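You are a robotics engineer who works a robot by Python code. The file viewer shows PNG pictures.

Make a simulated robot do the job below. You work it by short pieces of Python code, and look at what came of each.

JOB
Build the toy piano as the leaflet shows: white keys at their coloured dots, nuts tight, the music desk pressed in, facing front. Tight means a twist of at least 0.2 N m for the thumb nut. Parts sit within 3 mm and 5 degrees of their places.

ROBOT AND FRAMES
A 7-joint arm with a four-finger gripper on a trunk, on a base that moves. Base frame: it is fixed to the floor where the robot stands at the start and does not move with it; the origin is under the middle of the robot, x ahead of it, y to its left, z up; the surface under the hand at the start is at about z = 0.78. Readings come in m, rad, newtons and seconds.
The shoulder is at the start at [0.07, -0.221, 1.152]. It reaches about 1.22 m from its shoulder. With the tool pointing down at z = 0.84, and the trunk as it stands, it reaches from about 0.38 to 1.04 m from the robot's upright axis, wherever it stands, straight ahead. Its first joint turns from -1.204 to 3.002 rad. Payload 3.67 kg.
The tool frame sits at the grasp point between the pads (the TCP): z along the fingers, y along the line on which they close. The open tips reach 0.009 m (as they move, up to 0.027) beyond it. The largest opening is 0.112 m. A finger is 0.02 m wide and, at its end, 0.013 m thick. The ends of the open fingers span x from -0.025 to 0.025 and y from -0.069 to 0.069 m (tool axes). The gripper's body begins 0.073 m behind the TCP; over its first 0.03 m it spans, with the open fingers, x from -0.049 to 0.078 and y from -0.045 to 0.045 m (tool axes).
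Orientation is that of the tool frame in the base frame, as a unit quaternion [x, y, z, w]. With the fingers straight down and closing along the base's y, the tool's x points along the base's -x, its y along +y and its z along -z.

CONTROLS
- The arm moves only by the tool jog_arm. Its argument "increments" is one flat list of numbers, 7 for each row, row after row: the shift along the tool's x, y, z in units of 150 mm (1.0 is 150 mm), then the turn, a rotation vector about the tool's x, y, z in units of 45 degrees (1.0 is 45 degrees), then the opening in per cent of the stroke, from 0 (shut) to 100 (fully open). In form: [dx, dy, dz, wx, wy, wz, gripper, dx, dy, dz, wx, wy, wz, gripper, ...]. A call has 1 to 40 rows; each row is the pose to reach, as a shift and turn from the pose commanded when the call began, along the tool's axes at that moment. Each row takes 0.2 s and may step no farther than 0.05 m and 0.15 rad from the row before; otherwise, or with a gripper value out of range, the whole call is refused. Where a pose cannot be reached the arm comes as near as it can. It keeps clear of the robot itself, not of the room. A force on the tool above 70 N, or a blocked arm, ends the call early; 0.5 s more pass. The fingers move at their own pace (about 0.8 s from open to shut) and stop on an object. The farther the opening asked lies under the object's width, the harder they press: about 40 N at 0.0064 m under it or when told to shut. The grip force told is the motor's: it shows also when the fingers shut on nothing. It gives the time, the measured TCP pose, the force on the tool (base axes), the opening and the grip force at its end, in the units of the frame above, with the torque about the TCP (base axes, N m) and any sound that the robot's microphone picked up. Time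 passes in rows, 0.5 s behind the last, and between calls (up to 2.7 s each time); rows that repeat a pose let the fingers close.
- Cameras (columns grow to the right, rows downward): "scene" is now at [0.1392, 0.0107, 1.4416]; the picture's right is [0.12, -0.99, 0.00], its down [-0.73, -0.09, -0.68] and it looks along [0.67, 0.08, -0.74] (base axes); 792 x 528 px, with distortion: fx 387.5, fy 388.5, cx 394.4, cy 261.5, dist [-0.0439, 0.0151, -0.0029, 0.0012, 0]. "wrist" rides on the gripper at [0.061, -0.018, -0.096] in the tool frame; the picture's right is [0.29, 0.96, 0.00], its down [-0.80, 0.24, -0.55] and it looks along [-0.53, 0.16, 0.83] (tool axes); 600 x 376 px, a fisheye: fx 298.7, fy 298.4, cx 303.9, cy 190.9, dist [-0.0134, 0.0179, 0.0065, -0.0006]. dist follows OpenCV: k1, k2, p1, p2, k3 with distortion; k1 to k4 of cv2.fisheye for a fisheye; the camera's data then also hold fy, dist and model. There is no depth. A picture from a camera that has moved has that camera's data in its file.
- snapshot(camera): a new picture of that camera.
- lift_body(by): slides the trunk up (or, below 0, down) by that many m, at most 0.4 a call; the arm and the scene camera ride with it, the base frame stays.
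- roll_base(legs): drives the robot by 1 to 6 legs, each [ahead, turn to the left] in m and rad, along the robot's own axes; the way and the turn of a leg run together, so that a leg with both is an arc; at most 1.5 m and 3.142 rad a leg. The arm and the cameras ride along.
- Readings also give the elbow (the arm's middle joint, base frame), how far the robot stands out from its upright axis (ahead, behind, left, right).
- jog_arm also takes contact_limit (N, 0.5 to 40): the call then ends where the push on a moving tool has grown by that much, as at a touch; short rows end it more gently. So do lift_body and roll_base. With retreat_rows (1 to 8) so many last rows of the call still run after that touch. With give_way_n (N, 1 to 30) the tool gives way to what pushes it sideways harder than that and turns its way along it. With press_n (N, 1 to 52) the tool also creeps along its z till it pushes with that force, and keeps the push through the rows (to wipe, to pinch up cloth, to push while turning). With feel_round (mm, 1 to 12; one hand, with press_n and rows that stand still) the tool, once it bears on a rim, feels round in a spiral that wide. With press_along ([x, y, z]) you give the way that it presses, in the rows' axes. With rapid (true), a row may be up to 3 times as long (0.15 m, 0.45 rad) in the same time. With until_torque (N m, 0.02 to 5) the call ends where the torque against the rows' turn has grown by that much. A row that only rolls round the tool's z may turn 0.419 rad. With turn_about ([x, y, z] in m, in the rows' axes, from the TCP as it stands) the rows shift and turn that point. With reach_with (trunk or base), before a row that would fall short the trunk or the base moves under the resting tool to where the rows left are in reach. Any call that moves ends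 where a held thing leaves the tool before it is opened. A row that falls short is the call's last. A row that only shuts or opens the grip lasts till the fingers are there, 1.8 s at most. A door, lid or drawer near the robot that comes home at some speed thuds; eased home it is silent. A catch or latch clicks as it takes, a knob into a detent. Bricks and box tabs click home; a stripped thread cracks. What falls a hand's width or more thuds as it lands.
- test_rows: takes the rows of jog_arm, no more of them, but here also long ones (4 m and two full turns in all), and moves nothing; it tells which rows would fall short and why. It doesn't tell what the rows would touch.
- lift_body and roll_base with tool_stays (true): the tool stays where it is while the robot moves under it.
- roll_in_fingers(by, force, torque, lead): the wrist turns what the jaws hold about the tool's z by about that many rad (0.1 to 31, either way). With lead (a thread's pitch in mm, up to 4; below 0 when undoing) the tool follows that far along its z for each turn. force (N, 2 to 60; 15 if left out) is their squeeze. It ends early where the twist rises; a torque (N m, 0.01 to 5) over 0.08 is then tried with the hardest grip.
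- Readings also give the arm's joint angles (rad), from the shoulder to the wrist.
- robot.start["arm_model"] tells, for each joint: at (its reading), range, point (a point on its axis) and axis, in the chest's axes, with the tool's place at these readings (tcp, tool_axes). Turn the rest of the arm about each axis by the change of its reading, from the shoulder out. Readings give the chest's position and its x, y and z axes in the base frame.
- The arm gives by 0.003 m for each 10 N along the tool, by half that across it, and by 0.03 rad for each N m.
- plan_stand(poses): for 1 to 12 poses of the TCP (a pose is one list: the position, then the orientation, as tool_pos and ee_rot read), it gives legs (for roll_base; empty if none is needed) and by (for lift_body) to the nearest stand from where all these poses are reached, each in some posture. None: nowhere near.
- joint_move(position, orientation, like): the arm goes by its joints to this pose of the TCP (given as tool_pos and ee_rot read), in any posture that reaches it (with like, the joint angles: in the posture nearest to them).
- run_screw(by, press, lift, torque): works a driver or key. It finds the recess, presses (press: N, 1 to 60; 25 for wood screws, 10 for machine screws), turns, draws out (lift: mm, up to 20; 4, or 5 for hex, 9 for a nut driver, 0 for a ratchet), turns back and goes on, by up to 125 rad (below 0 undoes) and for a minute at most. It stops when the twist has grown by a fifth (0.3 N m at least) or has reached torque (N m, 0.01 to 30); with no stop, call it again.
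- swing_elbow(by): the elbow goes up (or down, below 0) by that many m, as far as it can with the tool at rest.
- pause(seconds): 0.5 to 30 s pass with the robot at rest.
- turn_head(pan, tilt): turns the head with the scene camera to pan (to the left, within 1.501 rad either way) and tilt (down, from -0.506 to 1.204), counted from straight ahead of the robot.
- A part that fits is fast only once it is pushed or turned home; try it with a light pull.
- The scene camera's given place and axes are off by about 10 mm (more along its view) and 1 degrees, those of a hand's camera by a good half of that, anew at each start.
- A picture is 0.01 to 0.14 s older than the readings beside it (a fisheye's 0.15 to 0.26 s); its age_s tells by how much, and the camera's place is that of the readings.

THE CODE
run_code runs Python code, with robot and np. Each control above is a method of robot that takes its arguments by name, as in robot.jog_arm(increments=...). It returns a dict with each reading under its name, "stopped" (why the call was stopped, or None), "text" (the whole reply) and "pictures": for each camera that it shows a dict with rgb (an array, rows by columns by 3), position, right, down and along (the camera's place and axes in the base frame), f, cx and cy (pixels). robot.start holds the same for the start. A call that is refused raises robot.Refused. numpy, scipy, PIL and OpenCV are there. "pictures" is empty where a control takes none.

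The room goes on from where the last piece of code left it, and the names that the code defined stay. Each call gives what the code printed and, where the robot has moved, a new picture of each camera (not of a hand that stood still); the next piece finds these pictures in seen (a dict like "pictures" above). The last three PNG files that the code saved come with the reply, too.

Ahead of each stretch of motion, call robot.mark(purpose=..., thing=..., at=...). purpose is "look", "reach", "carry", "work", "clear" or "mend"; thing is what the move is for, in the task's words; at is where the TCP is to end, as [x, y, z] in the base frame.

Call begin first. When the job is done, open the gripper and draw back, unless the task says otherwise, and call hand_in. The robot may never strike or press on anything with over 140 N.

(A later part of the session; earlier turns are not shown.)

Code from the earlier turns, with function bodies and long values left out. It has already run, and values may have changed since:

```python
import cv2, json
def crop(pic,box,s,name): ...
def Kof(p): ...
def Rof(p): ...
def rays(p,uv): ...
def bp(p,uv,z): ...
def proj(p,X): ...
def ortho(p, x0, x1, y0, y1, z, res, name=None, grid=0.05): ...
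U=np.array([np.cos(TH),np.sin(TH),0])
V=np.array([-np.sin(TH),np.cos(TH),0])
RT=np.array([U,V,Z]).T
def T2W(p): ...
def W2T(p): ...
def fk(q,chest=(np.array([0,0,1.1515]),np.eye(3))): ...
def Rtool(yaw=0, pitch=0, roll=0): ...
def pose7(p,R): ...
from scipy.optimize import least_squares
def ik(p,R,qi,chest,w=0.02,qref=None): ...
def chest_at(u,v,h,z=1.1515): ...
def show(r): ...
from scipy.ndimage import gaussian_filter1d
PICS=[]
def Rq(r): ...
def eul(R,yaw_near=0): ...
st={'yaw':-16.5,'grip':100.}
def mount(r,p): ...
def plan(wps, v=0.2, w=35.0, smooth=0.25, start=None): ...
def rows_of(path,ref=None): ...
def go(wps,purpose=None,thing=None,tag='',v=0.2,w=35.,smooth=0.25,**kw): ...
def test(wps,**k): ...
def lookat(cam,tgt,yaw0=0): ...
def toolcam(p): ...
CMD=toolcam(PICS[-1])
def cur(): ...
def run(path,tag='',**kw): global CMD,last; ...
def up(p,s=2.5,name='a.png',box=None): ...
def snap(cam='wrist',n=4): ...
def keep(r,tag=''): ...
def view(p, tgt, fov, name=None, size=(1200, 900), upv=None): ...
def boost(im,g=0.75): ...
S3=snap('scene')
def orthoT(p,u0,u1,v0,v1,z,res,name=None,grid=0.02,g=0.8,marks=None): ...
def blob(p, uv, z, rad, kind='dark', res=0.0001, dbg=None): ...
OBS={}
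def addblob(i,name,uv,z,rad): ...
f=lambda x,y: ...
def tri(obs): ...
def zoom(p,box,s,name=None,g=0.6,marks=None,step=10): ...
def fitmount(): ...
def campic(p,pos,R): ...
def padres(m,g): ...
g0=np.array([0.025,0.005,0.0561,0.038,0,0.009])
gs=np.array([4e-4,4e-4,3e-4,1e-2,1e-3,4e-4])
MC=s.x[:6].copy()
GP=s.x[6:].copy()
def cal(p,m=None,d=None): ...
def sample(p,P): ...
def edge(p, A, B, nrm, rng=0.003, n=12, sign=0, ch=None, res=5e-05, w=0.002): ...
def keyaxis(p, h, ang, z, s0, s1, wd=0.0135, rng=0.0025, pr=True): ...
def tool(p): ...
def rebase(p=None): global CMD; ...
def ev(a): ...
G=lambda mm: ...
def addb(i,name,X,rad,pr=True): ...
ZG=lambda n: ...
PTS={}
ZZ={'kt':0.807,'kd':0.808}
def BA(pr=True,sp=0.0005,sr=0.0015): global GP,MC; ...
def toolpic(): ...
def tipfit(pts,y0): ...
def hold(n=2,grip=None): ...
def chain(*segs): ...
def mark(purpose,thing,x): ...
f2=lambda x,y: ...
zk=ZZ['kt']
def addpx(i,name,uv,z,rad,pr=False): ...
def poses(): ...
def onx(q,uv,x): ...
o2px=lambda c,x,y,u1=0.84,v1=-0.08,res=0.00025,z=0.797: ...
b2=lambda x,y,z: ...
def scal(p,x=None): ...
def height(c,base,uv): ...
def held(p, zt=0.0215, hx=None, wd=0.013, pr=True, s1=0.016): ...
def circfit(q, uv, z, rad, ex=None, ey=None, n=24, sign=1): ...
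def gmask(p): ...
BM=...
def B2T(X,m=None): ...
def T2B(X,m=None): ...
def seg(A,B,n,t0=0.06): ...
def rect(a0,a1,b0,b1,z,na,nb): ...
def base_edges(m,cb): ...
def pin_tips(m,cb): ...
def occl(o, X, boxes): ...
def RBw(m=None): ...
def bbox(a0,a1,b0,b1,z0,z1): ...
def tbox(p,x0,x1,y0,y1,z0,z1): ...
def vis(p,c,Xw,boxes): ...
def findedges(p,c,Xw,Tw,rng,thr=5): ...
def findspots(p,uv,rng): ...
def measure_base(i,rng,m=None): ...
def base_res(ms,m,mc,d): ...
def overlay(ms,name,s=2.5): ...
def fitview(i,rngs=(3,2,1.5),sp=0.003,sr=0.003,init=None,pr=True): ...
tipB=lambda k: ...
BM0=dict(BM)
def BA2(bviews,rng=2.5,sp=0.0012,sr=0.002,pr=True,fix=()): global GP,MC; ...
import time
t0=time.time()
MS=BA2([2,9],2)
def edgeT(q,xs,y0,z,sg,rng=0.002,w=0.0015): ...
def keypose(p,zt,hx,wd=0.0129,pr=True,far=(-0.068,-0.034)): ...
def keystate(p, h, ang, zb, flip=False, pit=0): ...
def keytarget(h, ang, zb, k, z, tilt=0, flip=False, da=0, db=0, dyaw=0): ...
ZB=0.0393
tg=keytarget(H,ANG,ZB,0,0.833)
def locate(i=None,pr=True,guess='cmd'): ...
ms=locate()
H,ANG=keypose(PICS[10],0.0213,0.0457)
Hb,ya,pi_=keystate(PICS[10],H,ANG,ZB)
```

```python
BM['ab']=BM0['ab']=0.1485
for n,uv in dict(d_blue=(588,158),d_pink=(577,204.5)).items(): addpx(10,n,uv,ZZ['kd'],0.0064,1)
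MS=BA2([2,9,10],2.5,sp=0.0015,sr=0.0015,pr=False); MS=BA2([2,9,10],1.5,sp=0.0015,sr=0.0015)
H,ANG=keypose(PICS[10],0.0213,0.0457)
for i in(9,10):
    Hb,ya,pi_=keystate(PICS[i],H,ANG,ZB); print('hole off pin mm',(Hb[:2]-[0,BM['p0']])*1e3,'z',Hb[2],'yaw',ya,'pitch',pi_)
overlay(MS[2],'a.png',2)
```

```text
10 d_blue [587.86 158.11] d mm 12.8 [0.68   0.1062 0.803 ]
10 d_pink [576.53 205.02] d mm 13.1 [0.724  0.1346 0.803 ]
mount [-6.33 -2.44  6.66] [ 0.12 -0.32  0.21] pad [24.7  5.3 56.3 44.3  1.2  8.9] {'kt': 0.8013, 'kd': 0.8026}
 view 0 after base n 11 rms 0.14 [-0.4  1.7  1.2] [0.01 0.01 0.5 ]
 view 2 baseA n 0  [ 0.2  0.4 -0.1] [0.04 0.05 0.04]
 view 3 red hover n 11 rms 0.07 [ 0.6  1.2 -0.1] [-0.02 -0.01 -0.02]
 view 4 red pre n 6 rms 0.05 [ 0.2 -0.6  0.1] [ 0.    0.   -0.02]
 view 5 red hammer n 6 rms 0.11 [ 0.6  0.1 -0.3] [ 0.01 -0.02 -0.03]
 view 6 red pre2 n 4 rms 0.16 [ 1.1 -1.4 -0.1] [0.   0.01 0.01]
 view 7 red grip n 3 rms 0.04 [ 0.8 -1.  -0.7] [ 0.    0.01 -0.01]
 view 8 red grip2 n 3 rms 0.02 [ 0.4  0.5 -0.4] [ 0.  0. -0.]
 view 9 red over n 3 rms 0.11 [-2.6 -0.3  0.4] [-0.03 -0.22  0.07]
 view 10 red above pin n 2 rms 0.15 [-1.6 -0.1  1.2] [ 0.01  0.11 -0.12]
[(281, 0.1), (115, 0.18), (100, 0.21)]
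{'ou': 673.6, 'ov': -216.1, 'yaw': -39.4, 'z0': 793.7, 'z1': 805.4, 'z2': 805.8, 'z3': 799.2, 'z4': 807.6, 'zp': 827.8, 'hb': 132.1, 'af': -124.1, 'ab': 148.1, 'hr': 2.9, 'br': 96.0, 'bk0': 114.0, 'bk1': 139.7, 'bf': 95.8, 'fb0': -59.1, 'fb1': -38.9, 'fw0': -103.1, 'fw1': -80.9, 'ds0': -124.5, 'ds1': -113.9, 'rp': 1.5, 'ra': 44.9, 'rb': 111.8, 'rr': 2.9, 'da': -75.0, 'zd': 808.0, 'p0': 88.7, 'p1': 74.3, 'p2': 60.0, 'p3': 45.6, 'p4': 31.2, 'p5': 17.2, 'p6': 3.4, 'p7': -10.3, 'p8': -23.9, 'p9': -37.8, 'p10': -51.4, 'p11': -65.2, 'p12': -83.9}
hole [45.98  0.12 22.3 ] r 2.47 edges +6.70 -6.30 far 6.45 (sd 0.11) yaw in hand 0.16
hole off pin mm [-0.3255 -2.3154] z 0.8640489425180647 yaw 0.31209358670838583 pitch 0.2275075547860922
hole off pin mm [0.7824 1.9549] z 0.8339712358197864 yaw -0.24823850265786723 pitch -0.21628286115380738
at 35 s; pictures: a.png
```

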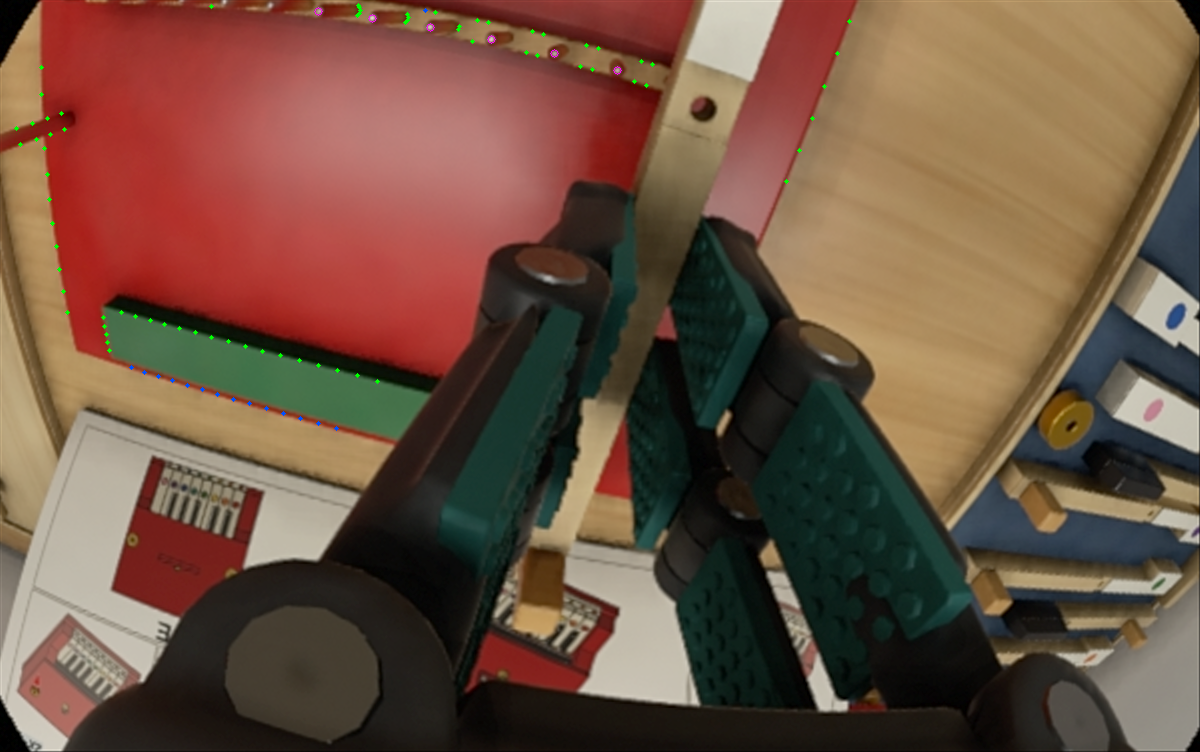

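```python
_be=base_edges
def base_edges(m,cb):
    E=_be(m,cb); keepm=np.ones(len(E),bool); keepm[24:48]=False; keepm[96+24:96+48]=False
    return E[keepm]
BM['bk1']=BM0['bk1']=0.134; BM['ab']=BM0['ab']=0.146
p=snap(); print(p['position']-PICS[10]['position'],p['along']-PICS[10]['along'],PICS[10]['sd'],PICS[10]['possd'])
a=PICS[10]['rgb'][:180,20:250].mean(2).astype(np.float32); b=p['rgb'][:180,20:250].mean(2).astype(np.float32); print(cv2.phaseCorrelate(a,b), np.abs(a-b).mean())
MS=BA2([2,9,10],1.5,sp=0.0015,sr=0.0015,fix=('ab','bk1'))
H,ANG=keypose(PICS[10],0.0213,0.0457)
for i in(9,10):
    Hb,ya,pi_=keystate(PICS[i],H,ANG,ZB); print('hole off pin mm',(Hb[:2]-[0,BM['p0']])*1e3,'z',Hb[2],'yaw',ya,'pitch',pi_)
poses()
```

```text
[0. 0. 0.] [0. 0. 0.] 4.479409861048307 [0. 0. 0.]
((-0.016512127645867736, -0.009708590142935236), 0.994572187088154) 0.65928346
mount [-6.33 -2.47  6.71] [ 0.11 -0.33  0.2 ] pad [24.7  5.3 56.3 44.3  1.3  8.9] {'kt': 0.8014, 'kd': 0.8027}
 view 0 after base n 11 rms 0.14 [-0.4  1.6  0.9] [0.   0.02 0.49]
 view 2 baseA n 0  [0.2 0.4 0.1] [0.05 0.02 0.05]
 view 3 red hover n 11 rms 0.06 [ 0.6  1.1 -0.3] [-0.01 -0.01 -0.03]
 view 4 red pre n 6 rms 0.05 [ 0.2 -0.6  0.1] [ 0.    0.   -0.03]
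 view 5 red hammer n 6 rms 0.11 [ 0.7  0.1 -0.3] [ 0.01 -0.02 -0.03]
 view 6 red pre2 n 4 rms 0.16 [ 1.1 -1.4 -0.1] [0.   0.01 0.01]
 view 7 red grip n 3 rms 0.04 [ 0.8 -1.1 -0.7] [ 0.    0.01 -0.01]
 view 8 red grip2 n 3 rms 0.02 [ 0.4  0.4 -0.4] [ 0.  0. -0.]
 view 9 red over n 3 rms 0.05 [-2.3 -0.2  0.4] [-0.03 -0.01  0.05]
 view 10 red above pin n 2 rms 0.06 [-1.8  0.   1.5] [ 0.02 -0.05 -0.09]
[(260, 0.11), (100, 0.1), (87, 0.09)]
{'ou': 673.6, 'ov': -216.1, 'yaw': -39.0, 'z0': 793.8, 'z1': 805.5, 'z2': 805.9, 'z3': 799.3, 'z4': 807.6, 'zp': 827.9, 'hb': 132.0, 'af': -124.0, 'ab': 146.0, 'hr': 2.9, 'br': 96.0, 'bk0': 114.1, 'bk1': 134.0, 'bf': 95.9, 'fb0': -59.2, 'fb1': -38.9, 'fw0': -103.1, 'fw1': -80.9, 'ds0': -124.5, 'ds1': -113.9, 'rp': 1.5, 'ra': 45.4, 'rb': 113.4, 'rr': 2.9, 'da': -75.0, 'zd': 808.0, 'p0': 88.7, 'p1': 74.3, 'p2': 60.0, 'p3': 45.6, 'p4': 31.2, 'p5': 17.2, 'p6': 3.4, 'p7': -10.3, 'p8': -24.0, 'p9': -37.8, 'p10': -51.4, 'p11': -65.2, 'p12': -84.0}
hole [45.96  0.1  22.3 ] r 2.47 edges +6.68 -6.33 far 6.45 (sd 0.11) yaw in hand 0.14
hole off pin mm [-0.1563 -2.3674] z 0.8642361077075656 yaw 0.289198987512092 pitch 0.020910801745147495
hole off pin mm [0.6958 1.9476] z 0.8341375183973385 yaw -0.21937908224050898 pitch -0.0537639933538543
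2 baseA true [ 0.6434 -0.1851  0.8731] [-119.79   -6.1     0.22] -cmd [-1.4  2.6  0.5] [-0.1   0.31 -0.24] -read [-1.3  2.1  0.7] [-0.07  0.03  0.07]
3 red hover true [0.599  0.2167 0.9255] [-92.17  -0.08  -0.01] -cmd [-1.   1.7  0.5] [ 0.08 -0.02 -0.17] -read [-1.   2.4 -0.5] [-0.17 -0.06  0.04]
4 red pre true [0.6004 0.1865 0.8451] [-91.77  -0.05   0.21] -cmd [ 0.6 -0.8  0.1] [ 0.06  0.21 -0.17] -read [-0.4 -0.5  0.2] [-0.03  0.14 -0.06]
5 red hammer true [0.6093 0.1639 0.8351] [-91.18   0.28  -0.23] -cmd [-0.8  0.2 -0.4] [-0.29 -0.22  0.12] -read [-0.4  0.1 -2.1] [-0.01 -0.02  0.05]
6 red pre2 true [0.6007 0.2246 0.8357] [-91.27   0.37  -0.16] -cmd [ 0.2 -1.4 -0.3] [-0.37 -0.15  0.03] -read [ 0.3 -2.4 -0.1] [-0.    0.12 -0.05]
7 red grip true [0.6011 0.2275 0.8244] [-91.19  -0.03   0.2 ] -cmd [-0.5  1.9 -0.1] [0.03 0.2  0.29] -read [-1.6 -0.4 -0.3] [-0.09 -0.03  0.04]
8 red grip2 true [0.6022 0.222  0.8237] [-91.22  -0.07   0.29] -cmd [ 0.7  2.4 -0.8] [0.08 0.28 0.26] -read [0.4 1.1 0.1] [ 0.03 -0.04  0.  ]
9 red over true [ 0.7227 -0.1314  0.9036] [-1.8   0.02 -0.06] -cmd [ 1.4  2.2 -1.4] [ 0.06 -0.02  0.4 ] -read [-1.4 -0.3 -1.2] [ 0.04 -0.14 -0.01]
10 red above pin true [ 0.7238 -0.1276  0.8734] [-2.31 -0.05 -0.15] -cmd [1.2 1.5 1.1] [ 0.15  0.05 -0.22] -read [-1.1  1.4  0.3] [ 0.02 -0.05  0.05]
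at 35 s; pictures: none, as the robot has not moved
```

```python
def report(k,zt,hx,flip=False,wd=0.0129,kh=0.018,pr=True):
    global H,ANG,ZB
    p=PICS[-1]; ms=locate(); H,ANG=keypose(p,zt,hx,wd); ZB=zt+kh
    Hb,ya,pi_=keystate(p,H,ANG,ZB,flip); print('>> hole off pin mm',((Hb[:2]-[0,BM['p%d'%k]])*1e3).round(2),'z %.4f yaw %.2f pitch %.2f'%(Hb[2],ya,pi_),' front pin off %.2f'%((Hb[1]-BM['p%d'%k]-0.092*np.radians(ya))*1e3))
    return ms
rebase(); x=cur(); tg=np.array(keytarget(H,ANG,ZB,0,0.821)); a=x[:6]+0.8*(tg-x[:6])
go([[a[0],a[1],x[2]-0.003,a[3],x[4],x[5],None],[a[0],a[1],tg[2],a[3],x[4],x[5],None]],'carry','red white key onto its pin',tag='red on pin',v=0.02,smooth=0.1,contact_limit=4)
PICS[-1]['boxes']=PICS[9]['boxes']; report(0,0.0213,0.046);
```

```text
stopped: None | t 36.1 | T [ 0.7232 -0.1307  0.8604] | F [0.0, -0.3, -1.0] M [0.03, 0.0, -0.01] | w 0.0131 36.8
  q [1.955, 1.059, 0.951, 2.143, 1.581, 1.234, -1.831] elbowT [ 0.558 -0.556  1.24 ] []
  # 11 cam-derived T [ 0.7243 -0.1296  0.8595] [-1.74 -0.07 -0.17] | minus cmd mm [ 1.2 -0.7 -0.8] read-cmd [ 0.  -1.8  0.1]
located: inliers 81/82 tips 7 mad 0.10 true [ 0.7227 -0.1296  0.8617] [-1.81 -0.05 -0.19] d [-1.6  0.   2.2] [ 0.02 -0.02 -0.06] true-cmd [-0.4 -0.7  1.4]
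hole [45.94  0.12 22.3 ] r 2.46 edges +6.73 -6.33 far 6.45 (sd 0.13) yaw in hand 0.17
>> hole off pin mm [-0.27 -0.42] z 0.8224 yaw 0.25 pitch -0.05  front pin off -0.83
at 36 s; pictures: scene, wrist
```

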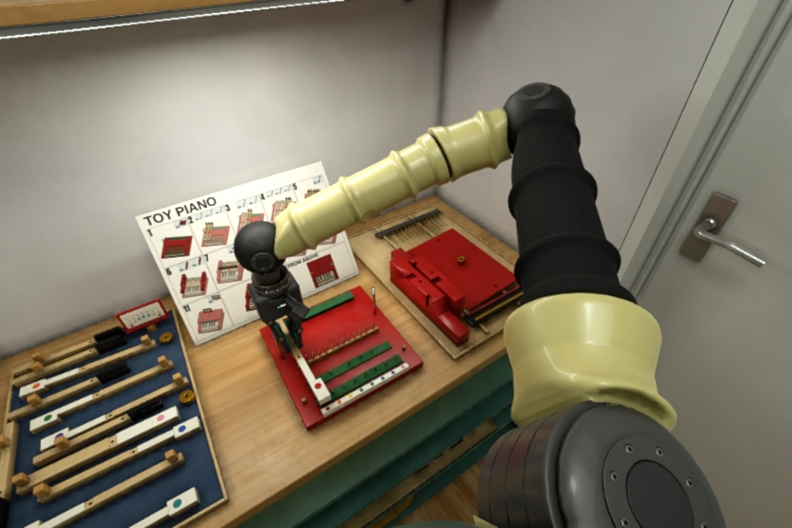

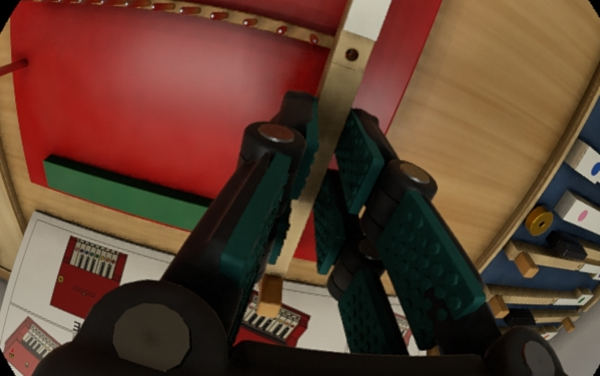

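```python
rebase(); x=cur(); tg=np.array(keytarget(H,ANG,ZB,0,0.806))
go([[x[0],x[1],tg[2],x[3]-0.08,x[4],x[5],None]],'carry','red white key down onto its seat',tag='red seat',v=0.025,smooth=0.1,contact_limit=3)
PICS[-1]['boxes']=PICS[9]['boxes']; report(0,0.0213,0.046);
zoom(PICS[-1],(280,0,420,120),6,'a.png',0.7); crop(snap('scene'),(250,280,370,430),7,'b.png')
```

```text
stopped: stopped in row 4: the force on the tool changed by as much as was asked; the commanded pose now lies on the row's line, as far along as the tool got | t 37.6 | T [ 0.7245 -0.1297  0.8458] | F [0.3, 0.5, 0.0] M [0.0, -0.04, 0.0] | w 0.0131 36.4
  q [1.939, 1.052, 0.941, 2.138, 1.564, 1.215, -1.826] elbowT [ 0.561 -0.551  1.236] []
time_s: 37.6
tool_pos: [0.7315, 0.0814, 0.8458]
ee_rot: [-0.128, 0.992, 0.002, 0.0]
force: [0.3, 0.5, 0.0]
moment: [0.0, -0.04, 0.0]
gripper_width: 0.0131
gripper_force: 36.4
joint angles: [1.939, 1.052, 0.941, 2.138, 1.564, 1.215, -1.826]
elbow: [0.6943, -0.3691, 1.2361]
joints allow a turn about the tool's z of: [4.712, -1.047]
trunk travel left (down, up): [-0.602, 0.238]
robot x, y, heading: [0.0612, 0.018, 0.54]
stands out: [0.667, 0.28, 0.3, 0.753]
chest position: [0.0648, 0.0176, 1.1543]
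chest axes: [[0.856, 0.5169, -0.0002], [-0.5169, 0.856, 0.0006], [0.0004, -0.0004, 1.0]]
head pan, tilt: [-0.852, 0.7]
stopped in row 4: the force on the tool changed by as much as was asked; the commanded pose now lies on the row's line, as far along as the tool got
  # 12 cam-derived T [ 0.7234 -0.1295  0.847 ] [-1.87 -0.11 -0.19] | minus cmd mm [0. 0. 0.] read-cmd [ 1.1 -0.2 -1.2]
located: inliers 68/68 tips 8 mad 0.10 true [ 0.7234 -0.1296  0.8458] [-1.83 -0.06 -0.22] d [ 0.  -0.  -1.2] [ 0.04 -0.05  0.03] true-cmd [ 0.  -0.  -1.2]
hole [46.02  0.19 22.3 ] r 2.55 edges +6.70 -6.30 far 6.50 (sd 0.06) yaw in hand 0.13
>> hole off pin mm [ 0.36 -0.3 ] z 0.8066 yaw 0.27 pitch -0.06  front pin off -0.74
at 38 s; pictures: scene, wrist, a.png, b.png
```

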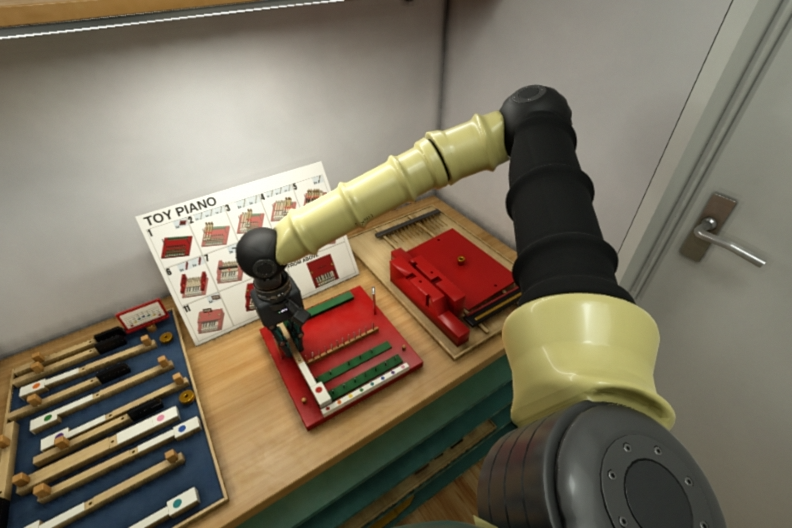

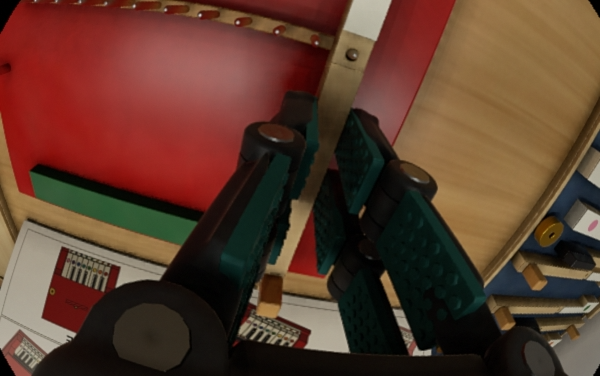

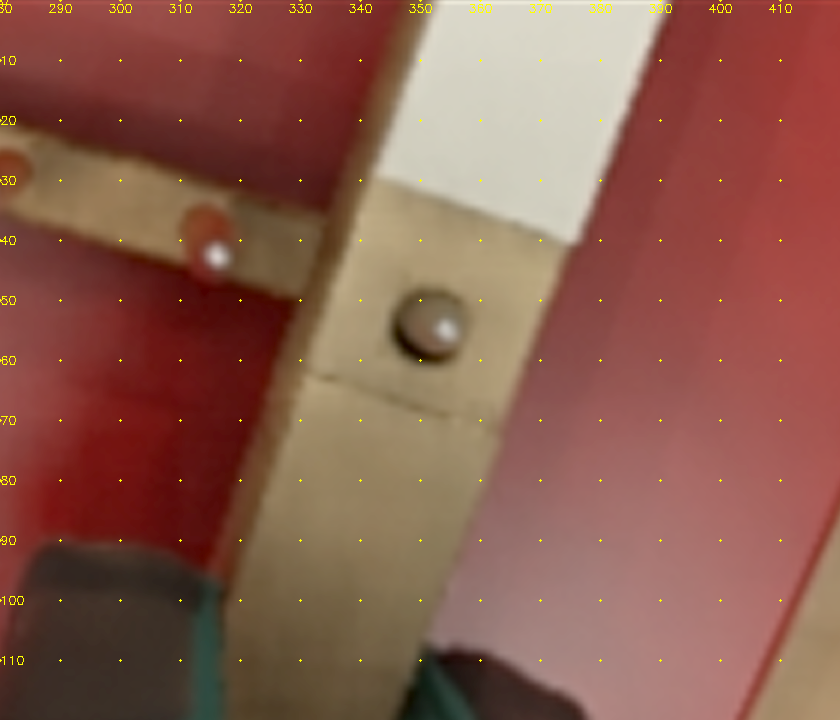

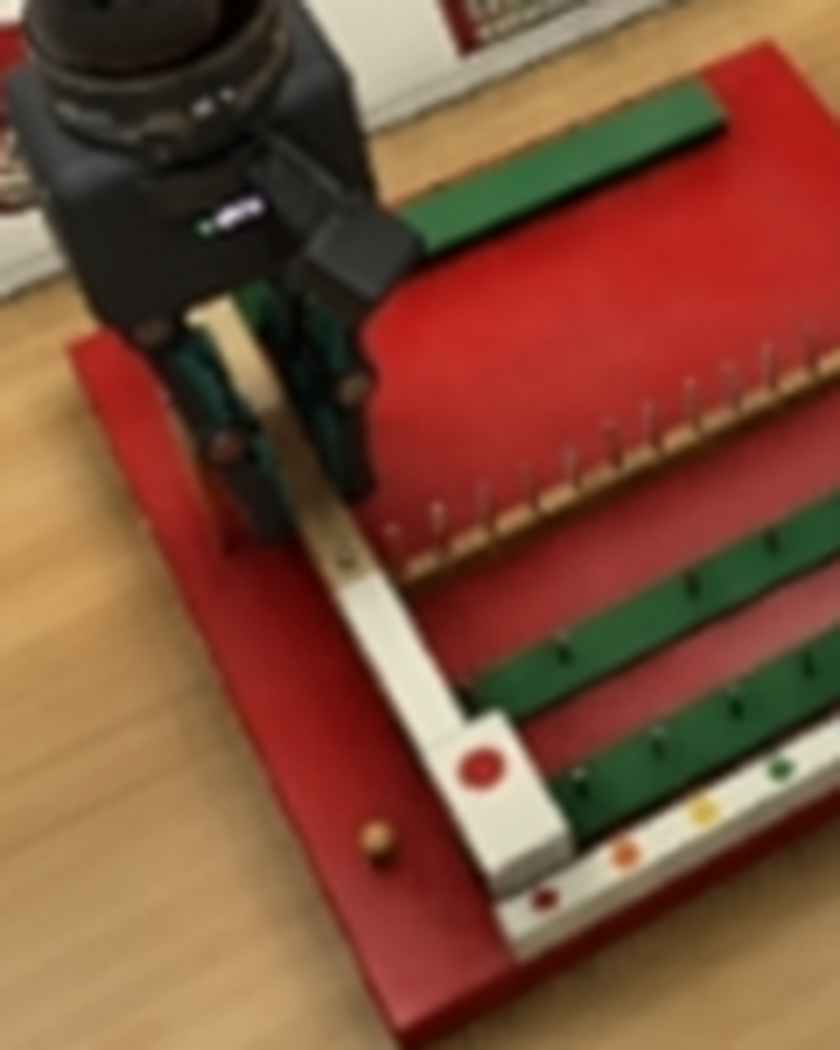

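```python
c0=cal(PICS[0])
for n,uv in dict(h_b3=(272,293),h_b4=(272,300)).items(): addpx(0,n,uv,ZZ['kt'],0.002,1)
for n in('h_orange','h_b2','h_b5','h_b3','h_b4','d_orange','d_yellow'):
    PTS[n]=W2T(bp(c0,[OBS[(0,n)]],ZZ[ZG(n)])[0]); print(n,PTS[n])
print(keyaxis(c0,PTS['h_orange'],-96,0.8025,0.02,0.09,0.013))
def handpts(grip):
    w=grip/100*0.1122/2; P=[]
    tip=0.0272 if w<0.02 else 0.0272-0.018*((w-0.02)/0.036)**1.5
    for x in(-0.025,0,0.025):
        for s in(-1,1):
            P+=[(x,s*w,tip),(x,s*(w+0.013),tip),(x,s*(w+0.013),tip-0.025),(x,s*(w+0.021),tip-0.05),(x,s*max(0.04,w+0.01),-0.06)]
    for z in(-0.073,-0.10,-0.13):
        for x in(-0.049,0,0.05,0.085):
            for y in(-0.047,0,0.047): P.append((x,y,z))
    for z in(-0.17,-0.22,-0.27):
        for a in range(8): P.append((0.05*np.cos(a*np.pi/4),0.05*np.sin(a*np.pi/4),z))
    return np.array(P)
def boxpts(x0,x1,y0,y1,z0,z1,d=0.01):
    g=[np.linspace(a,b,max(2,int(abs(b-a)/d)+1)) for a,b in((x0,x1),(y0,y1),(z0,z1))]; return np.stack(np.meshgrid(*g),-1).reshape(-1,3)
def dbox(P,lo,hi):
    d=np.maximum(np.array(lo)-P,P-np.array(hi)); return np.linalg.norm(np.maximum(d,0),axis=1)+np.minimum(d.max(1),0)
OBST={'wallL':lambda P:0.405-P[:,1],'wallB':lambda P:1.075-P[:,0],'wallR':lambda P:P[:,1]+0.79,'shelf':lambda P:dbox(P,(0.8,-1,1.33),(1.1,1,1.5)),
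 'desk':lambda P:dbox(P,(0.965,0.06,0.78),(1.02,0.175,0.875)),
 'leaflet':lambda P:dbox(np.c_[(P[:,0]-0.865)*0.89-(P[:,2]-0.78)*0.456,P[:,1],(P[:,0]-0.865)*0.456+(P[:,2]-0.78)*0.89],(0,-0.39,0),(0.1,0.05,0.30)),
 'rodL':lambda P:dbox(T2B(P),(0.0425,0.110,0.79),(0.0485,0.116,0.886)),'rodR':lambda P:dbox(T2B(P),(0.0425,-0.116,0.79),(0.0485,-0.110,0.886))}
def check(path,heldpts=None,start=None):
    pth=np.vstack([cur() if start is None else start,path]); t=np.linspace(0,len(pth)-1,4*len(pth)); D=np.stack([np.interp(t,np.arange(len(pth)),pth[:,i]) for i in range(7)],1); out={}
    for tt,x in zip(t,D):
        R=RT.T@Rtool(*x[3:6])
        for nm,P in(('hand',handpts(x[6])),('held',heldpts)):
            if P is None: continue
            Q=P@R.T+x[:3]
            for k,f_ in OBST.items():
                d=f_(Q).min()
                if d<out.get((nm,k),(9,))[0]: out[(nm,k)]=(d,tt)
    print('rows',len(path),'clearance mm:',{a+'-'+b:(round(v[0]*1e3),round(float(v[1]),1)) for (a,b),v in out.items() if v[0]<0.04})
GONE={'h_red','h_red2','d_red'}
def locate_tray(i=None,skip=(),pr=True):
    i=len(PICS)-1 if i is None else i; p=PICS[i]; p['d']=np.zeros(6)
    names=[n for n in PTS if ZG(n) and n not in GONE and n not in skip]; c=cal(p); X=T2W([PTS[n] for n in names])
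    ok=vis(p,c,X,[])
    for o in((0.005,0,0),(-0.005,0,0),(0,0.005,0),(0,-0.005,0)): ok&=vis(p,c,X+o,[])
    ob=[]
    for n,x,k in zip(names,X,ok):
        if not k: continue
        rad=0.0024 if n[0]=='h' else 0.0064; uv=proj(c,x)[0]
        if n[0]=='h':
            g=np.arange(-0.004,0.0041,0.00025); P=x+g[:,None,None]*U+g[None,:,None]*V; im=cv2.GaussianBlur(sample(c,P+0).mean(2),(0,0),4)
            g2=np.arange(-0.012,0.0121,0.00025); P2=x+g2[:,None,None]*U+g2[None,:,None]*V; im=sample(c,P2).mean(2); im=(cv2.GaussianBlur(im,(0,0),5)-cv2.GaussianBlur(im,(0,0),9))[32:-32,32:-32]
            k=np.unravel_index(im.argmin(),im.shape); uv=proj(c,P[k])[0]
        q,d=blob(c,uv,x[2],rad)
        if q is not None and abs(d/2/rad-1)<0.2: ob.append((n,x,q))
    if len(ob)<2: print('too few landmarks',[o[0] for o in ob]); return
    Xo=np.array([o[1] for o in ob]); uv=np.array([o[2] for o in ob])
    s=least_squares(lambda d:np.r_[(proj(cal(p,MC,d),Xo)-uv).ravel()/0.4,d[:3]/0.0015,d[3:]/0.0008],np.zeros(6),x_scale=1e-3,loss='soft_l1'); p['d']=s.x
    r=np.linalg.norm((s.fun[:-6]*0.4).reshape(-1,2),axis=1); t,R=tool(p)
    for o,e in zip(ob,r):
        if e<1.5: OBS[(i,o[0])]=o[2]
    if pr: print('tray:',{o[0]:round(float(e),1) for o,e in zip(ob,r)},'true',W2T(t),eul(R,st['yaw']).round(2),'d',(W2T(s.x[:3])*1e3).round(1),'true-cmd',(W2T(t-CMD[0])*1e3).round(1))
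rebase(); x=cur(); h=PTS['h_orange']; t=h+0.04*ev(-96)
pth=chain(('grip',G(18),1),([[x[0],x[1],0.885,None,None,None,G(18),0.1],[x[0],x[1]-0.008,0.935,None,None,None,G(18)],[0.78,0.05,0.945,-40,0,0,G(22)],[t[0],t[1],0.90,-96,0,0,G(22)],[t[0],t[1],0.845,-96,0,0,G(22),0.1]],dict(v=0.2,w=38)))
check(pth); print(robot.test_rows(increments=rows_of(pth,CMD))['text'])
```

```text
0 h_b3 [272.49 292.57] d mm 4.1 [0.9817 0.2349 0.8014]
0 h_b4 [272.45 299.93] d mm 3.8 [1.0074 0.2328 0.8014]
h_orange [0.9345 0.2517 0.8014]
h_b2 [0.8919 0.2369 0.8014]
h_b5 [0.7372 0.3795 0.8014]
h_b3 [0.9817 0.2349 0.8014]
h_b4 [1.0074 0.2328 0.8014]
d_orange [0.9412 0.3341 0.8027]
d_yellow [0.6432 0.3401 0.8027]
 ang -94.70 edges at hole mm [(np.float64(6.65), np.float64(0.54), np.float64(0.72), 22), (np.float64(-6.77), np.float64(-0.1), np.float64(0.67), 20)]
(np.float64(-94.70402494266958), np.float64(0.0066520548705957805), np.float64(-0.006766770252182019))
rows 21 clearance mm: {'hand-desk': (10, 20.5), 'hand-rodL': (-2, 0.2)}
every row is in reach
at 38 s; pictures: scene, wrist
```

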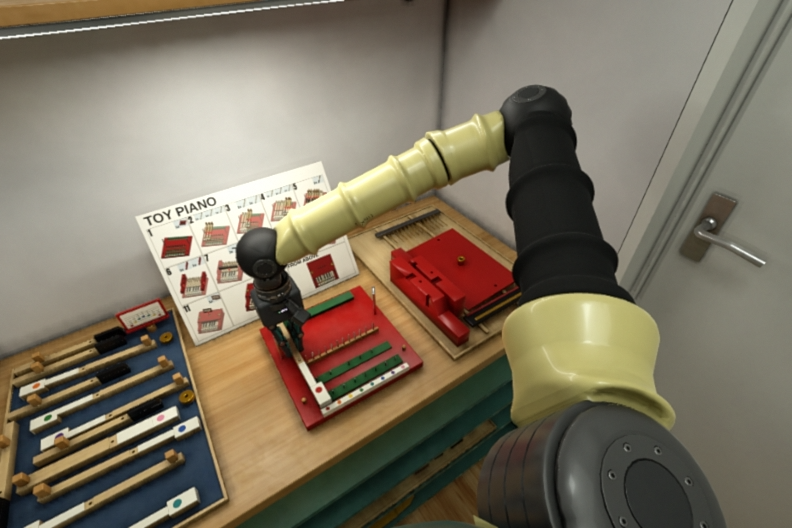

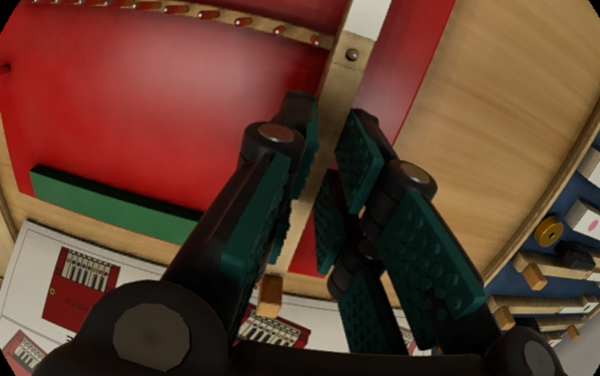

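```python
for a,b in(((229.5,316.3),(114.5,314)),((232.3,294.3),(126,333))):
    X,e=tri([(c0,np.array(a)),(scal(S3),np.array(b))]); print('desk corner',W2T(X),e)
pth=chain(('grip',G(18),1),([[x[0],x[1],0.885,None,None,None,G(18)],[x[0],x[1]-0.006,0.925,None,None,None,G(18)]],dict(v=0.12,smooth=0.15)))
mark('clear','red white key',pth[-1]); run(pth,'red done')
PICS[-1]['boxes']=lambda p:[bbox(-0.11,0.145,0.080,0.097,0.805,0.826)]
ms=locate(); c=cal(PICS[-1]); up(PICS[-1],2); crop(snap('scene'),(250,280,370,430),6,'b.png')
```

```text
desk corner [0.9823 0.1581 0.8623] [array([0.1, 0.3]), array([0.2, 0.2])]
desk corner [0.9687 0.1583 0.8163] [array([-0.2, -1.1]), array([-0.6, -0.8])]
stopped: None | t 39.5 | T [ 0.724  -0.1361  0.9252] | F [-0.5, 0.9, 1.0] M [-0.03, 0.02, 0.04] | w 0.0171 0.0
  q [2.059, 1.087, 0.977, 2.155, 1.677, 1.319, -1.866] elbowT [ 0.54  -0.563  1.262] []
  # 13 cam-derived T [ 0.7242 -0.1357  0.9266] [-1.9  -0.2  -0.19] | minus cmd mm [ 0.7 -0.1  1.6] read-cmd [ 0.5 -0.5  0.2]
located: inliers 100/103 tips 8 mad 0.10 true [ 0.7228 -0.1356  0.9256] [-1.79  0.02 -0.25] d [-1.4  0.1 -1. ] [ 0.06 -0.22  0.11] true-cmd [-0.6 -0.   0.6]
at 40 s; pictures: scene, wrist, a.png, b.png
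```

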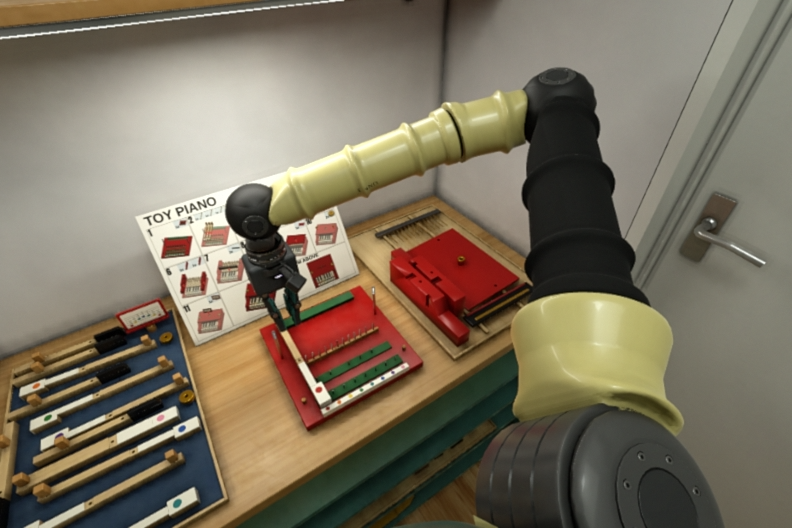

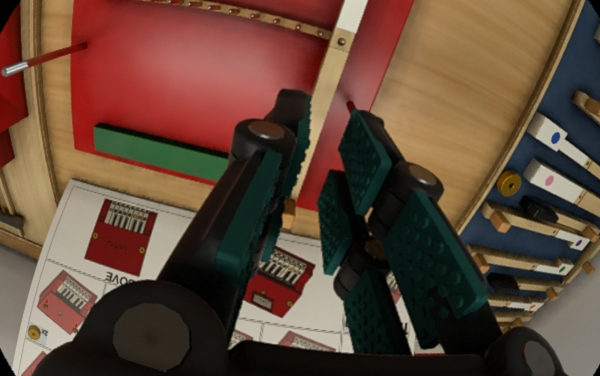

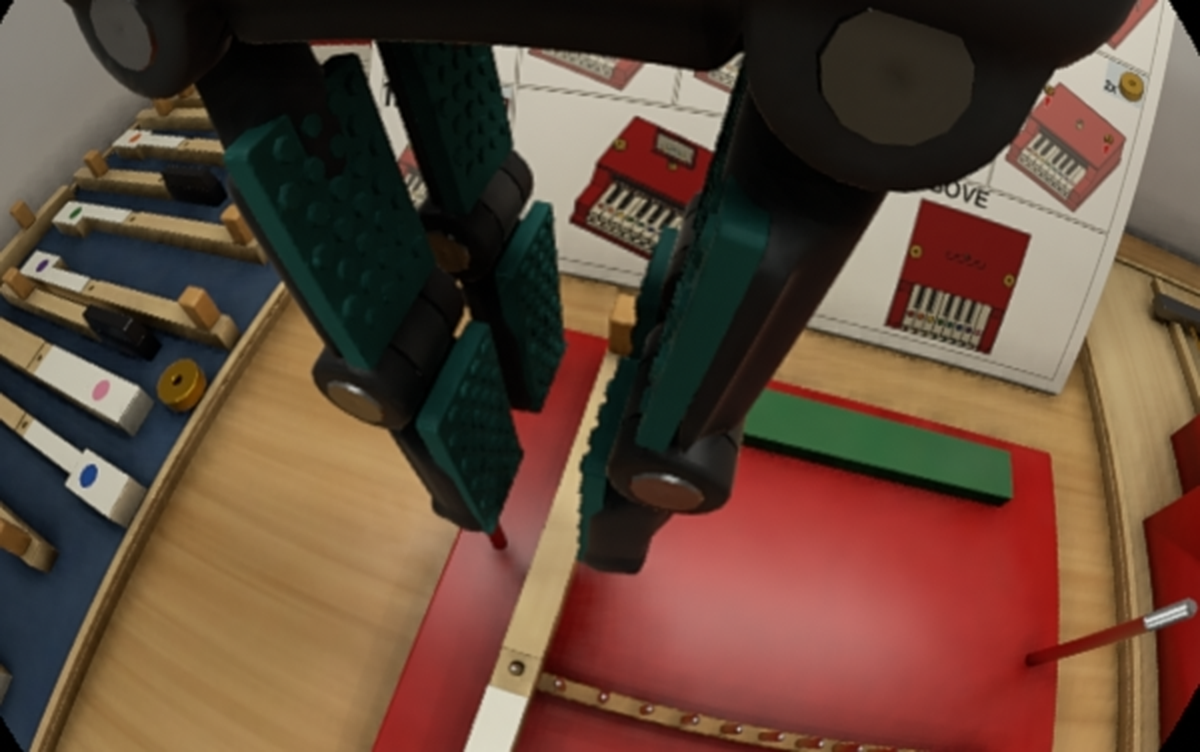

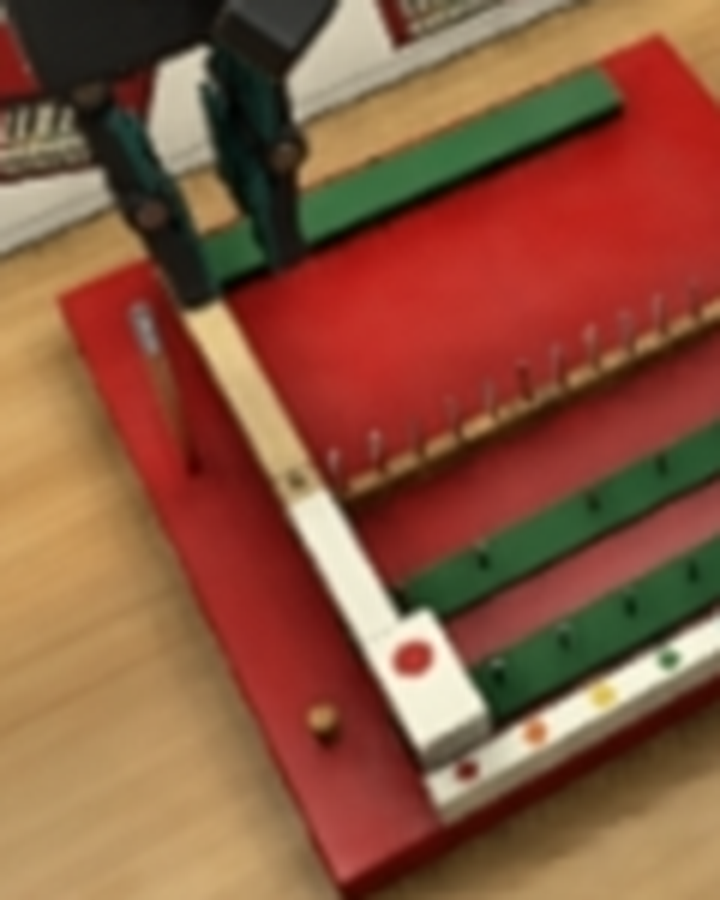

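```python
OBST['desk']=lambda P:dbox(P,(0.963,0.06,0.78),(0.99,0.16,0.865))
rebase(); h=PTS['h_orange']; t=h+0.04*ev(-95)
pth=plan([[0.735,-0.11,0.945,-8,0,0,G(20)],[0.82,0.08,0.945,-55,0,0,G(22)],[t[0],t[1],0.89,-95,0,0,G(22)],[t[0],t[1],0.845,-95,0,0,G(22),0.1]],v=0.2,w=38)
check(pth); mark('reach','orange white key',pth[-1]); run(pth,'orange pre')
locate_tray(); c=cal(PICS[-1]); orthoT(c,0.82,1.03,0.05,0.32,0.8024,0.00025,'a.png',0.02,0.6);
```

```text
rows 17 clearance mm: {'hand-desk': (24, 13.4), 'hand-rodL': (14, 0.0)}
stopped: None | t 43.9 | T [0.9335 0.2089 0.8429] | F [-0.2, -0.1, -0.6] M [0.01, 0.03, 0.0] | w 0.0211 0.0
  q [1.772, 0.271, 1.025, 1.25, 1.932, 1.187, -0.372] elbowT [ 0.703 -0.174  1.234] []
  # 14 cam-derived T [0.933  0.2091 0.8429] [-95.18   0.42   0.06] | minus cmd mm [ 2.  -2.7 -2.1] read-cmd [ 2.5 -2.9 -2.1]
tray: {'d_pink': 0.3, 'h_b1': 2.5, 'h_green': 2.3, 'h_purple': 1.5, 'h_orange': 2.0, 'h_b2': 4.3, 'h_b3': 7.2, 'h_b4': 0.4} true [0.9334 0.2097 0.8439] [-95.41   0.4    0.03] d [0.4 0.6 1. ] true-cmd [ 2.4 -2.1 -1.1]
at 44 s; pictures: scene, wrist, a.png
```

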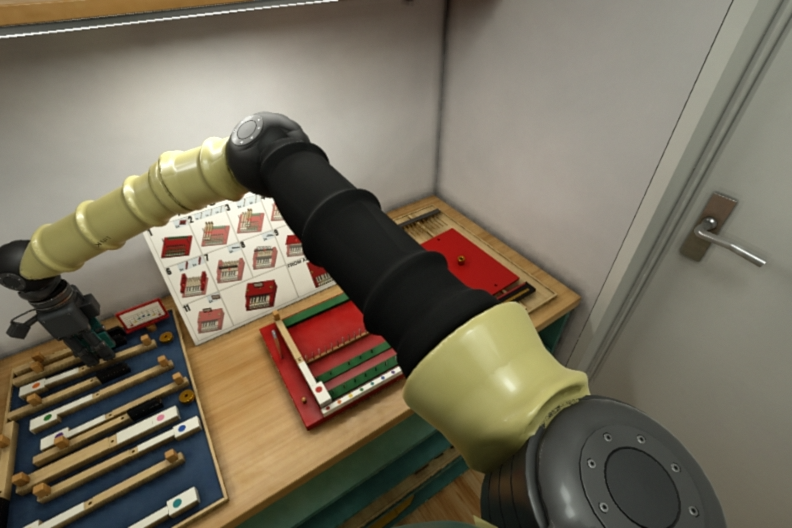

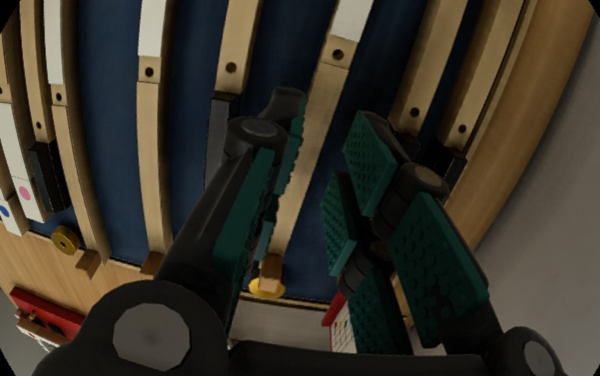

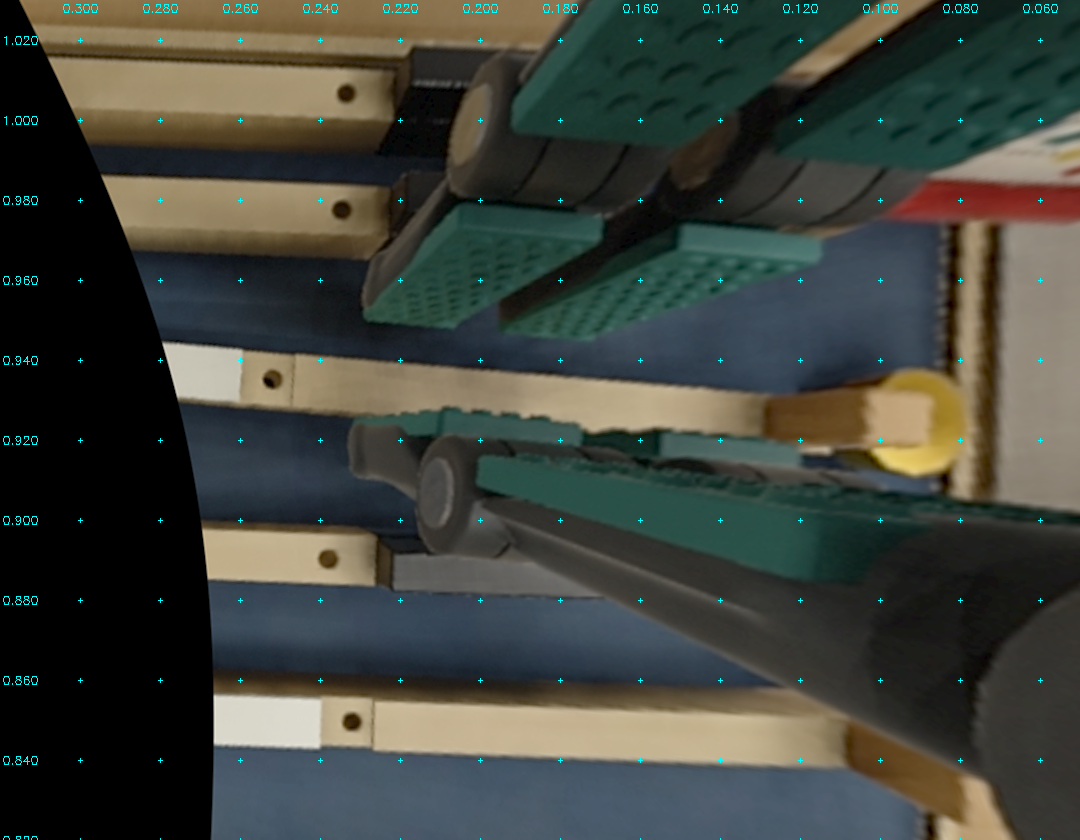

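```python
ZG=lambda n:('kb' if n.startswith('h_b') and n!='h_blue' else 'kt') if n.startswith('h_') else ('kd' if n.startswith('d_') else None)
ZZ['kb']=0.8024
def addcirc(i,n,uv):
    c=cal(PICS[i]); z=ZZ[ZG(n)]; cc,r,e=circfit(c,uv,z,0.0024); OBS[(i,n)]=proj(c,cc)[0]; print(n,W2T(cc),'r %.2f'%(r*1e3),round(e,2))
for n,uv in dict(h_orange=(337.5,54.5),h_b2=(231,67),h_green=(149,72),h_b3=(414,112),h_b4=(462.5,129)).items(): addcirc(14,n,uv)
addpx(14,'h_purple',(58.5,96.5),ZZ['kt'],0.0022,1); addpx(14,'h_b1',(38.5,125.5),ZZ['kb'],0.0022,1)
locate_tray(13); locate(13)
MS=BA2([2,9,10,13],1.5,sp=0.0013,sr=0.0012,fix=('ab','bk1'))
def keymeas(name,ang,wd=0.0129,s=(-0.02,0.10)):
    p=PICS[-1]; c=cal(p); z=ZZ[ZG(name)]
    cc,r,e=circfit(c,proj(c,T2W(PTS[name]))[0],z,0.0024); h=W2T(cc)
    # the +y edge is seen all along between the fingers
    t,R=tool(p); q=held(p); hl=(cc-t)@R; zt=(t[2]-0.8024); a0=np.radians(((ang-eul(R,ang)[0]+90)%180)-90)
    xs=np.r_[np.linspace(0.03,0.058,8),np.linspace(-0.068,-0.035,8)]; xs=xs[np.abs(xs-hl[0])>0.008]
    E=np.array([edgeT(q,[x_],hl[1]+a0*(hl[0]-x_)+wd/2,zt,1,0.0015)[0] for x_ in xs])
    f_=least_squares(lambda a:(a[0]+a[1]*(E[:,0]-hl[0])-E[:,1])*1e3,[hl[1]+wd/2,-a0],loss='cauchy',f_scale=0.1)
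    yaw=eul(R,st['yaw'])[0]-np.degrees(f_.x[1])
    print(name,'hole',h,'r %.2f'%(r*1e3),'moved',((h-PTS[name])*1e3).round(1),'half width %.2f'%((f_.x[0]-hl[1])*1e3),'res %.2f'%np.median(np.abs(f_.fun)),'tool yaw wanted %.2f'%yaw)
    return h,yaw
h,yaw=keymeas('h_orange',-94.7)
```

```text
h_orange [0.9354 0.2518 0.8014] r 2.47 0.06
h_b2 [0.8903 0.2381 0.8024] r 2.47 0.06
h_green [0.8491 0.2318 0.8014] r 2.42 0.08
h_b3 [0.9776 0.2347 0.8024] r 2.43 0.08
h_b4 [1.0067 0.2335 0.8024] r 2.43 0.07
14 h_purple [58.37 96.6 ] d mm 4.6 [0.7858 0.215  0.8014]
14 h_b1 [ 38.33 125.06] d mm 4.5 [0.7637 0.1956 0.8024]
tray: {'d_green': 0.2, 'd_pink': 0.3, 'h_b1': 1.0, 'h_blue': 0.0, 'h_green': 0.3, 'h_pink': 0.2, 'h_purple': 0.2, 'd_blue': 0.4, 'h_orange': 0.3, 'h_b2': 1.6, 'd_orange': 0.3} true [ 0.7225 -0.136   0.9261] [-1.87 -0.18 -0.2 ] d [-1.7 -0.3 -0.6] true-cmd [-208.5 -347.8   81.1]
located: inliers 100/103 tips 8 mad 0.10 true [ 0.7228 -0.1356  0.9256] [-1.79  0.02 -0.25] d [-1.4  0.1 -1. ] [ 0.06 -0.22  0.11] true-cmd [-208.2 -347.4   80.6]
mount [-6.28 -2.49  6.62] [ 0.1  -0.34  0.21] pad [24.7  5.3 56.3 44.3  1.3  8.9] {'kt': 0.8011, 'kd': 0.8028, 'kb': 0.802}
 view 0 after base n 16 rms 0.23 [-0.3  1.6  1. ] [0.   0.02 0.5 ]
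 view 2 baseA n 0  [ 0.1  0.2 -0.1] [0.04 0.02 0.06]
 view 3 red hover n 11 rms 0.08 [ 0.6  1.1 -0.1] [-0.01 -0.01 -0.03]
 view 4 red pre n 6 rms 0.03 [ 0.2 -0.7  0.1] [ 0.   -0.   -0.02]
 view 5 red hammer n 6 rms 0.05 [ 0.7 -0.  -0.3] [ 0.01 -0.02 -0.03]
 view 6 red pre2 n 4 rms 0.06 [ 1.  -1.4 -0.1] [0. 0. 0.]
 view 7 red grip n 3 rms 0.04 [ 0.8 -1.1 -0.8] [ 0.    0.01 -0.01]
 view 8 red grip2 n 3 rms 0.03 [ 0.5  0.4 -0.5] [ 0.  0. -0.]
 view 9 red over n 3 rms 0.04 [-2.3 -0.4  0.4] [-0.02 -0.02  0.04]
 view 10 red above pin n 2 rms 0.07 [-1.8 -0.2  1.4] [ 0.02 -0.04 -0.09]
 view 13 red done n 10 rms 0.35 [-1.3 -0.1 -1.2] [ 0.03 -0.2   0.09]
 view 14 orange pre n 8 rms 0.33 [0.7 0.8 1.3] [ 0.02 -0.04 -0.22]
[(260, 0.11), (100, 0.09), (87, 0.1), (103, 0.1)]
{'ou': 673.6, 'ov': -216.3, 'yaw': -39.1, 'z0': 793.8, 'z1': 805.6, 'z2': 805.9, 'z3': 799.3, 'z4': 807.6, 'zp': 827.9, 'hb': 132.1, 'af': -124.0, 'ab': 146.0, 'hr': 2.9, 'br': 96.0, 'bk0': 114.0, 'bk1': 134.0, 'bf': 95.9, 'fb0': -59.1, 'fb1': -38.9, 'fw0': -103.1, 'fw1': -80.9, 'ds0': -124.5, 'ds1': -113.9, 'rp': 1.5, 'ra': 45.4, 'rb': 113.4, 'rr': 2.8, 'da': -75.0, 'zd': 808.0, 'p0': 88.7, 'p1': 74.3, 'p2': 60.0, 'p3': 45.6, 'p4': 31.2, 'p5': 17.2, 'p6': 3.4, 'p7': -10.3, 'p8': -24.0, 'p9': -37.8, 'p10': -51.4, 'p11': -65.2, 'p12': -83.9}
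h_orange hole [0.9358 0.252  0.8011] r 2.48 moved [ 0.1  0.  -0. ] half width 6.70 res 0.04 tool yaw wanted -94.97
at 44 s; pictures: none, as the robot has not moved
```

```python
KT=0.8024
def grasp(h,yaw,name,hx=0.038,depth=0.005,op=22,wmm=12.9,top=None,pitch=0):
    rebase(); x=cur(); t=h+hx*ev(yaw); z=(KT if top is None else top)-depth+0.0272
    pth=chain(([[t[0],t[1],min(x[2]-0.002,max(z+0.008,x[2]-0.008)),yaw,pitch,0,G(op)],[t[0],t[1],z,yaw,pitch,0,G(op)]],dict(v=0.05,smooth=0.12)),('grip',G(wmm-9),2))
    mark('reach',name,pth[-1]); run(pth,name+' grip')
grasp(h,yaw,'orange white key')
locate_tray(skip=('h_orange',)); t,R=tool(PICS[-1]); ZT=t[2]-KT; print('zt',ZT,'depth',0.0272-ZT); H,ANG=keypose(PICS[-1],ZT,0.038); GP_=eul(R,st['yaw'])
zoom(PICS[-1],(260,0,420,230),4,'a.png',0.5);
```

```text
stopped: None | t 45.5 | T [0.9326 0.2129 0.8228] | F [-0.2, 0.0, 0.4] M [0.01, -0.03, -0.02] | w 0.0132 37.6
  q [1.747, 0.264, 1.021, 1.243, 1.918, 1.161, -0.374] elbowT [ 0.706 -0.171  1.228] ['mean force: [0.21, 0.21, -0.3]']
  # 15 cam-derived T [0.9329 0.2139 0.8233] [-94.77  -0.13   0.  ] | minus cmd mm [ 0.4 -0.2 -1.3] read-cmd [ 0.  -1.2 -1.8]
tray: {'h_b1': 1.2, 'h_green': 0.2, 'h_purple': 0.3, 'h_b2': 0.1, 'h_b3': 0.3, 'h_b4': 0.5} true [0.933  0.213  0.8234] [-94.8   -0.14  -0.02] d [ 0.1 -0.9  0.2] true-cmd [ 0.5 -1.1 -1.2]
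zt 0.021020183444827256 depth 0.006179816555172742
hole [39.46  0.13 22.02] r 2.52 edges +6.78 -6.35 far 6.75 (sd 0.06) yaw in hand 0.01
at 46 s; pictures: scene, wrist, a.png
```

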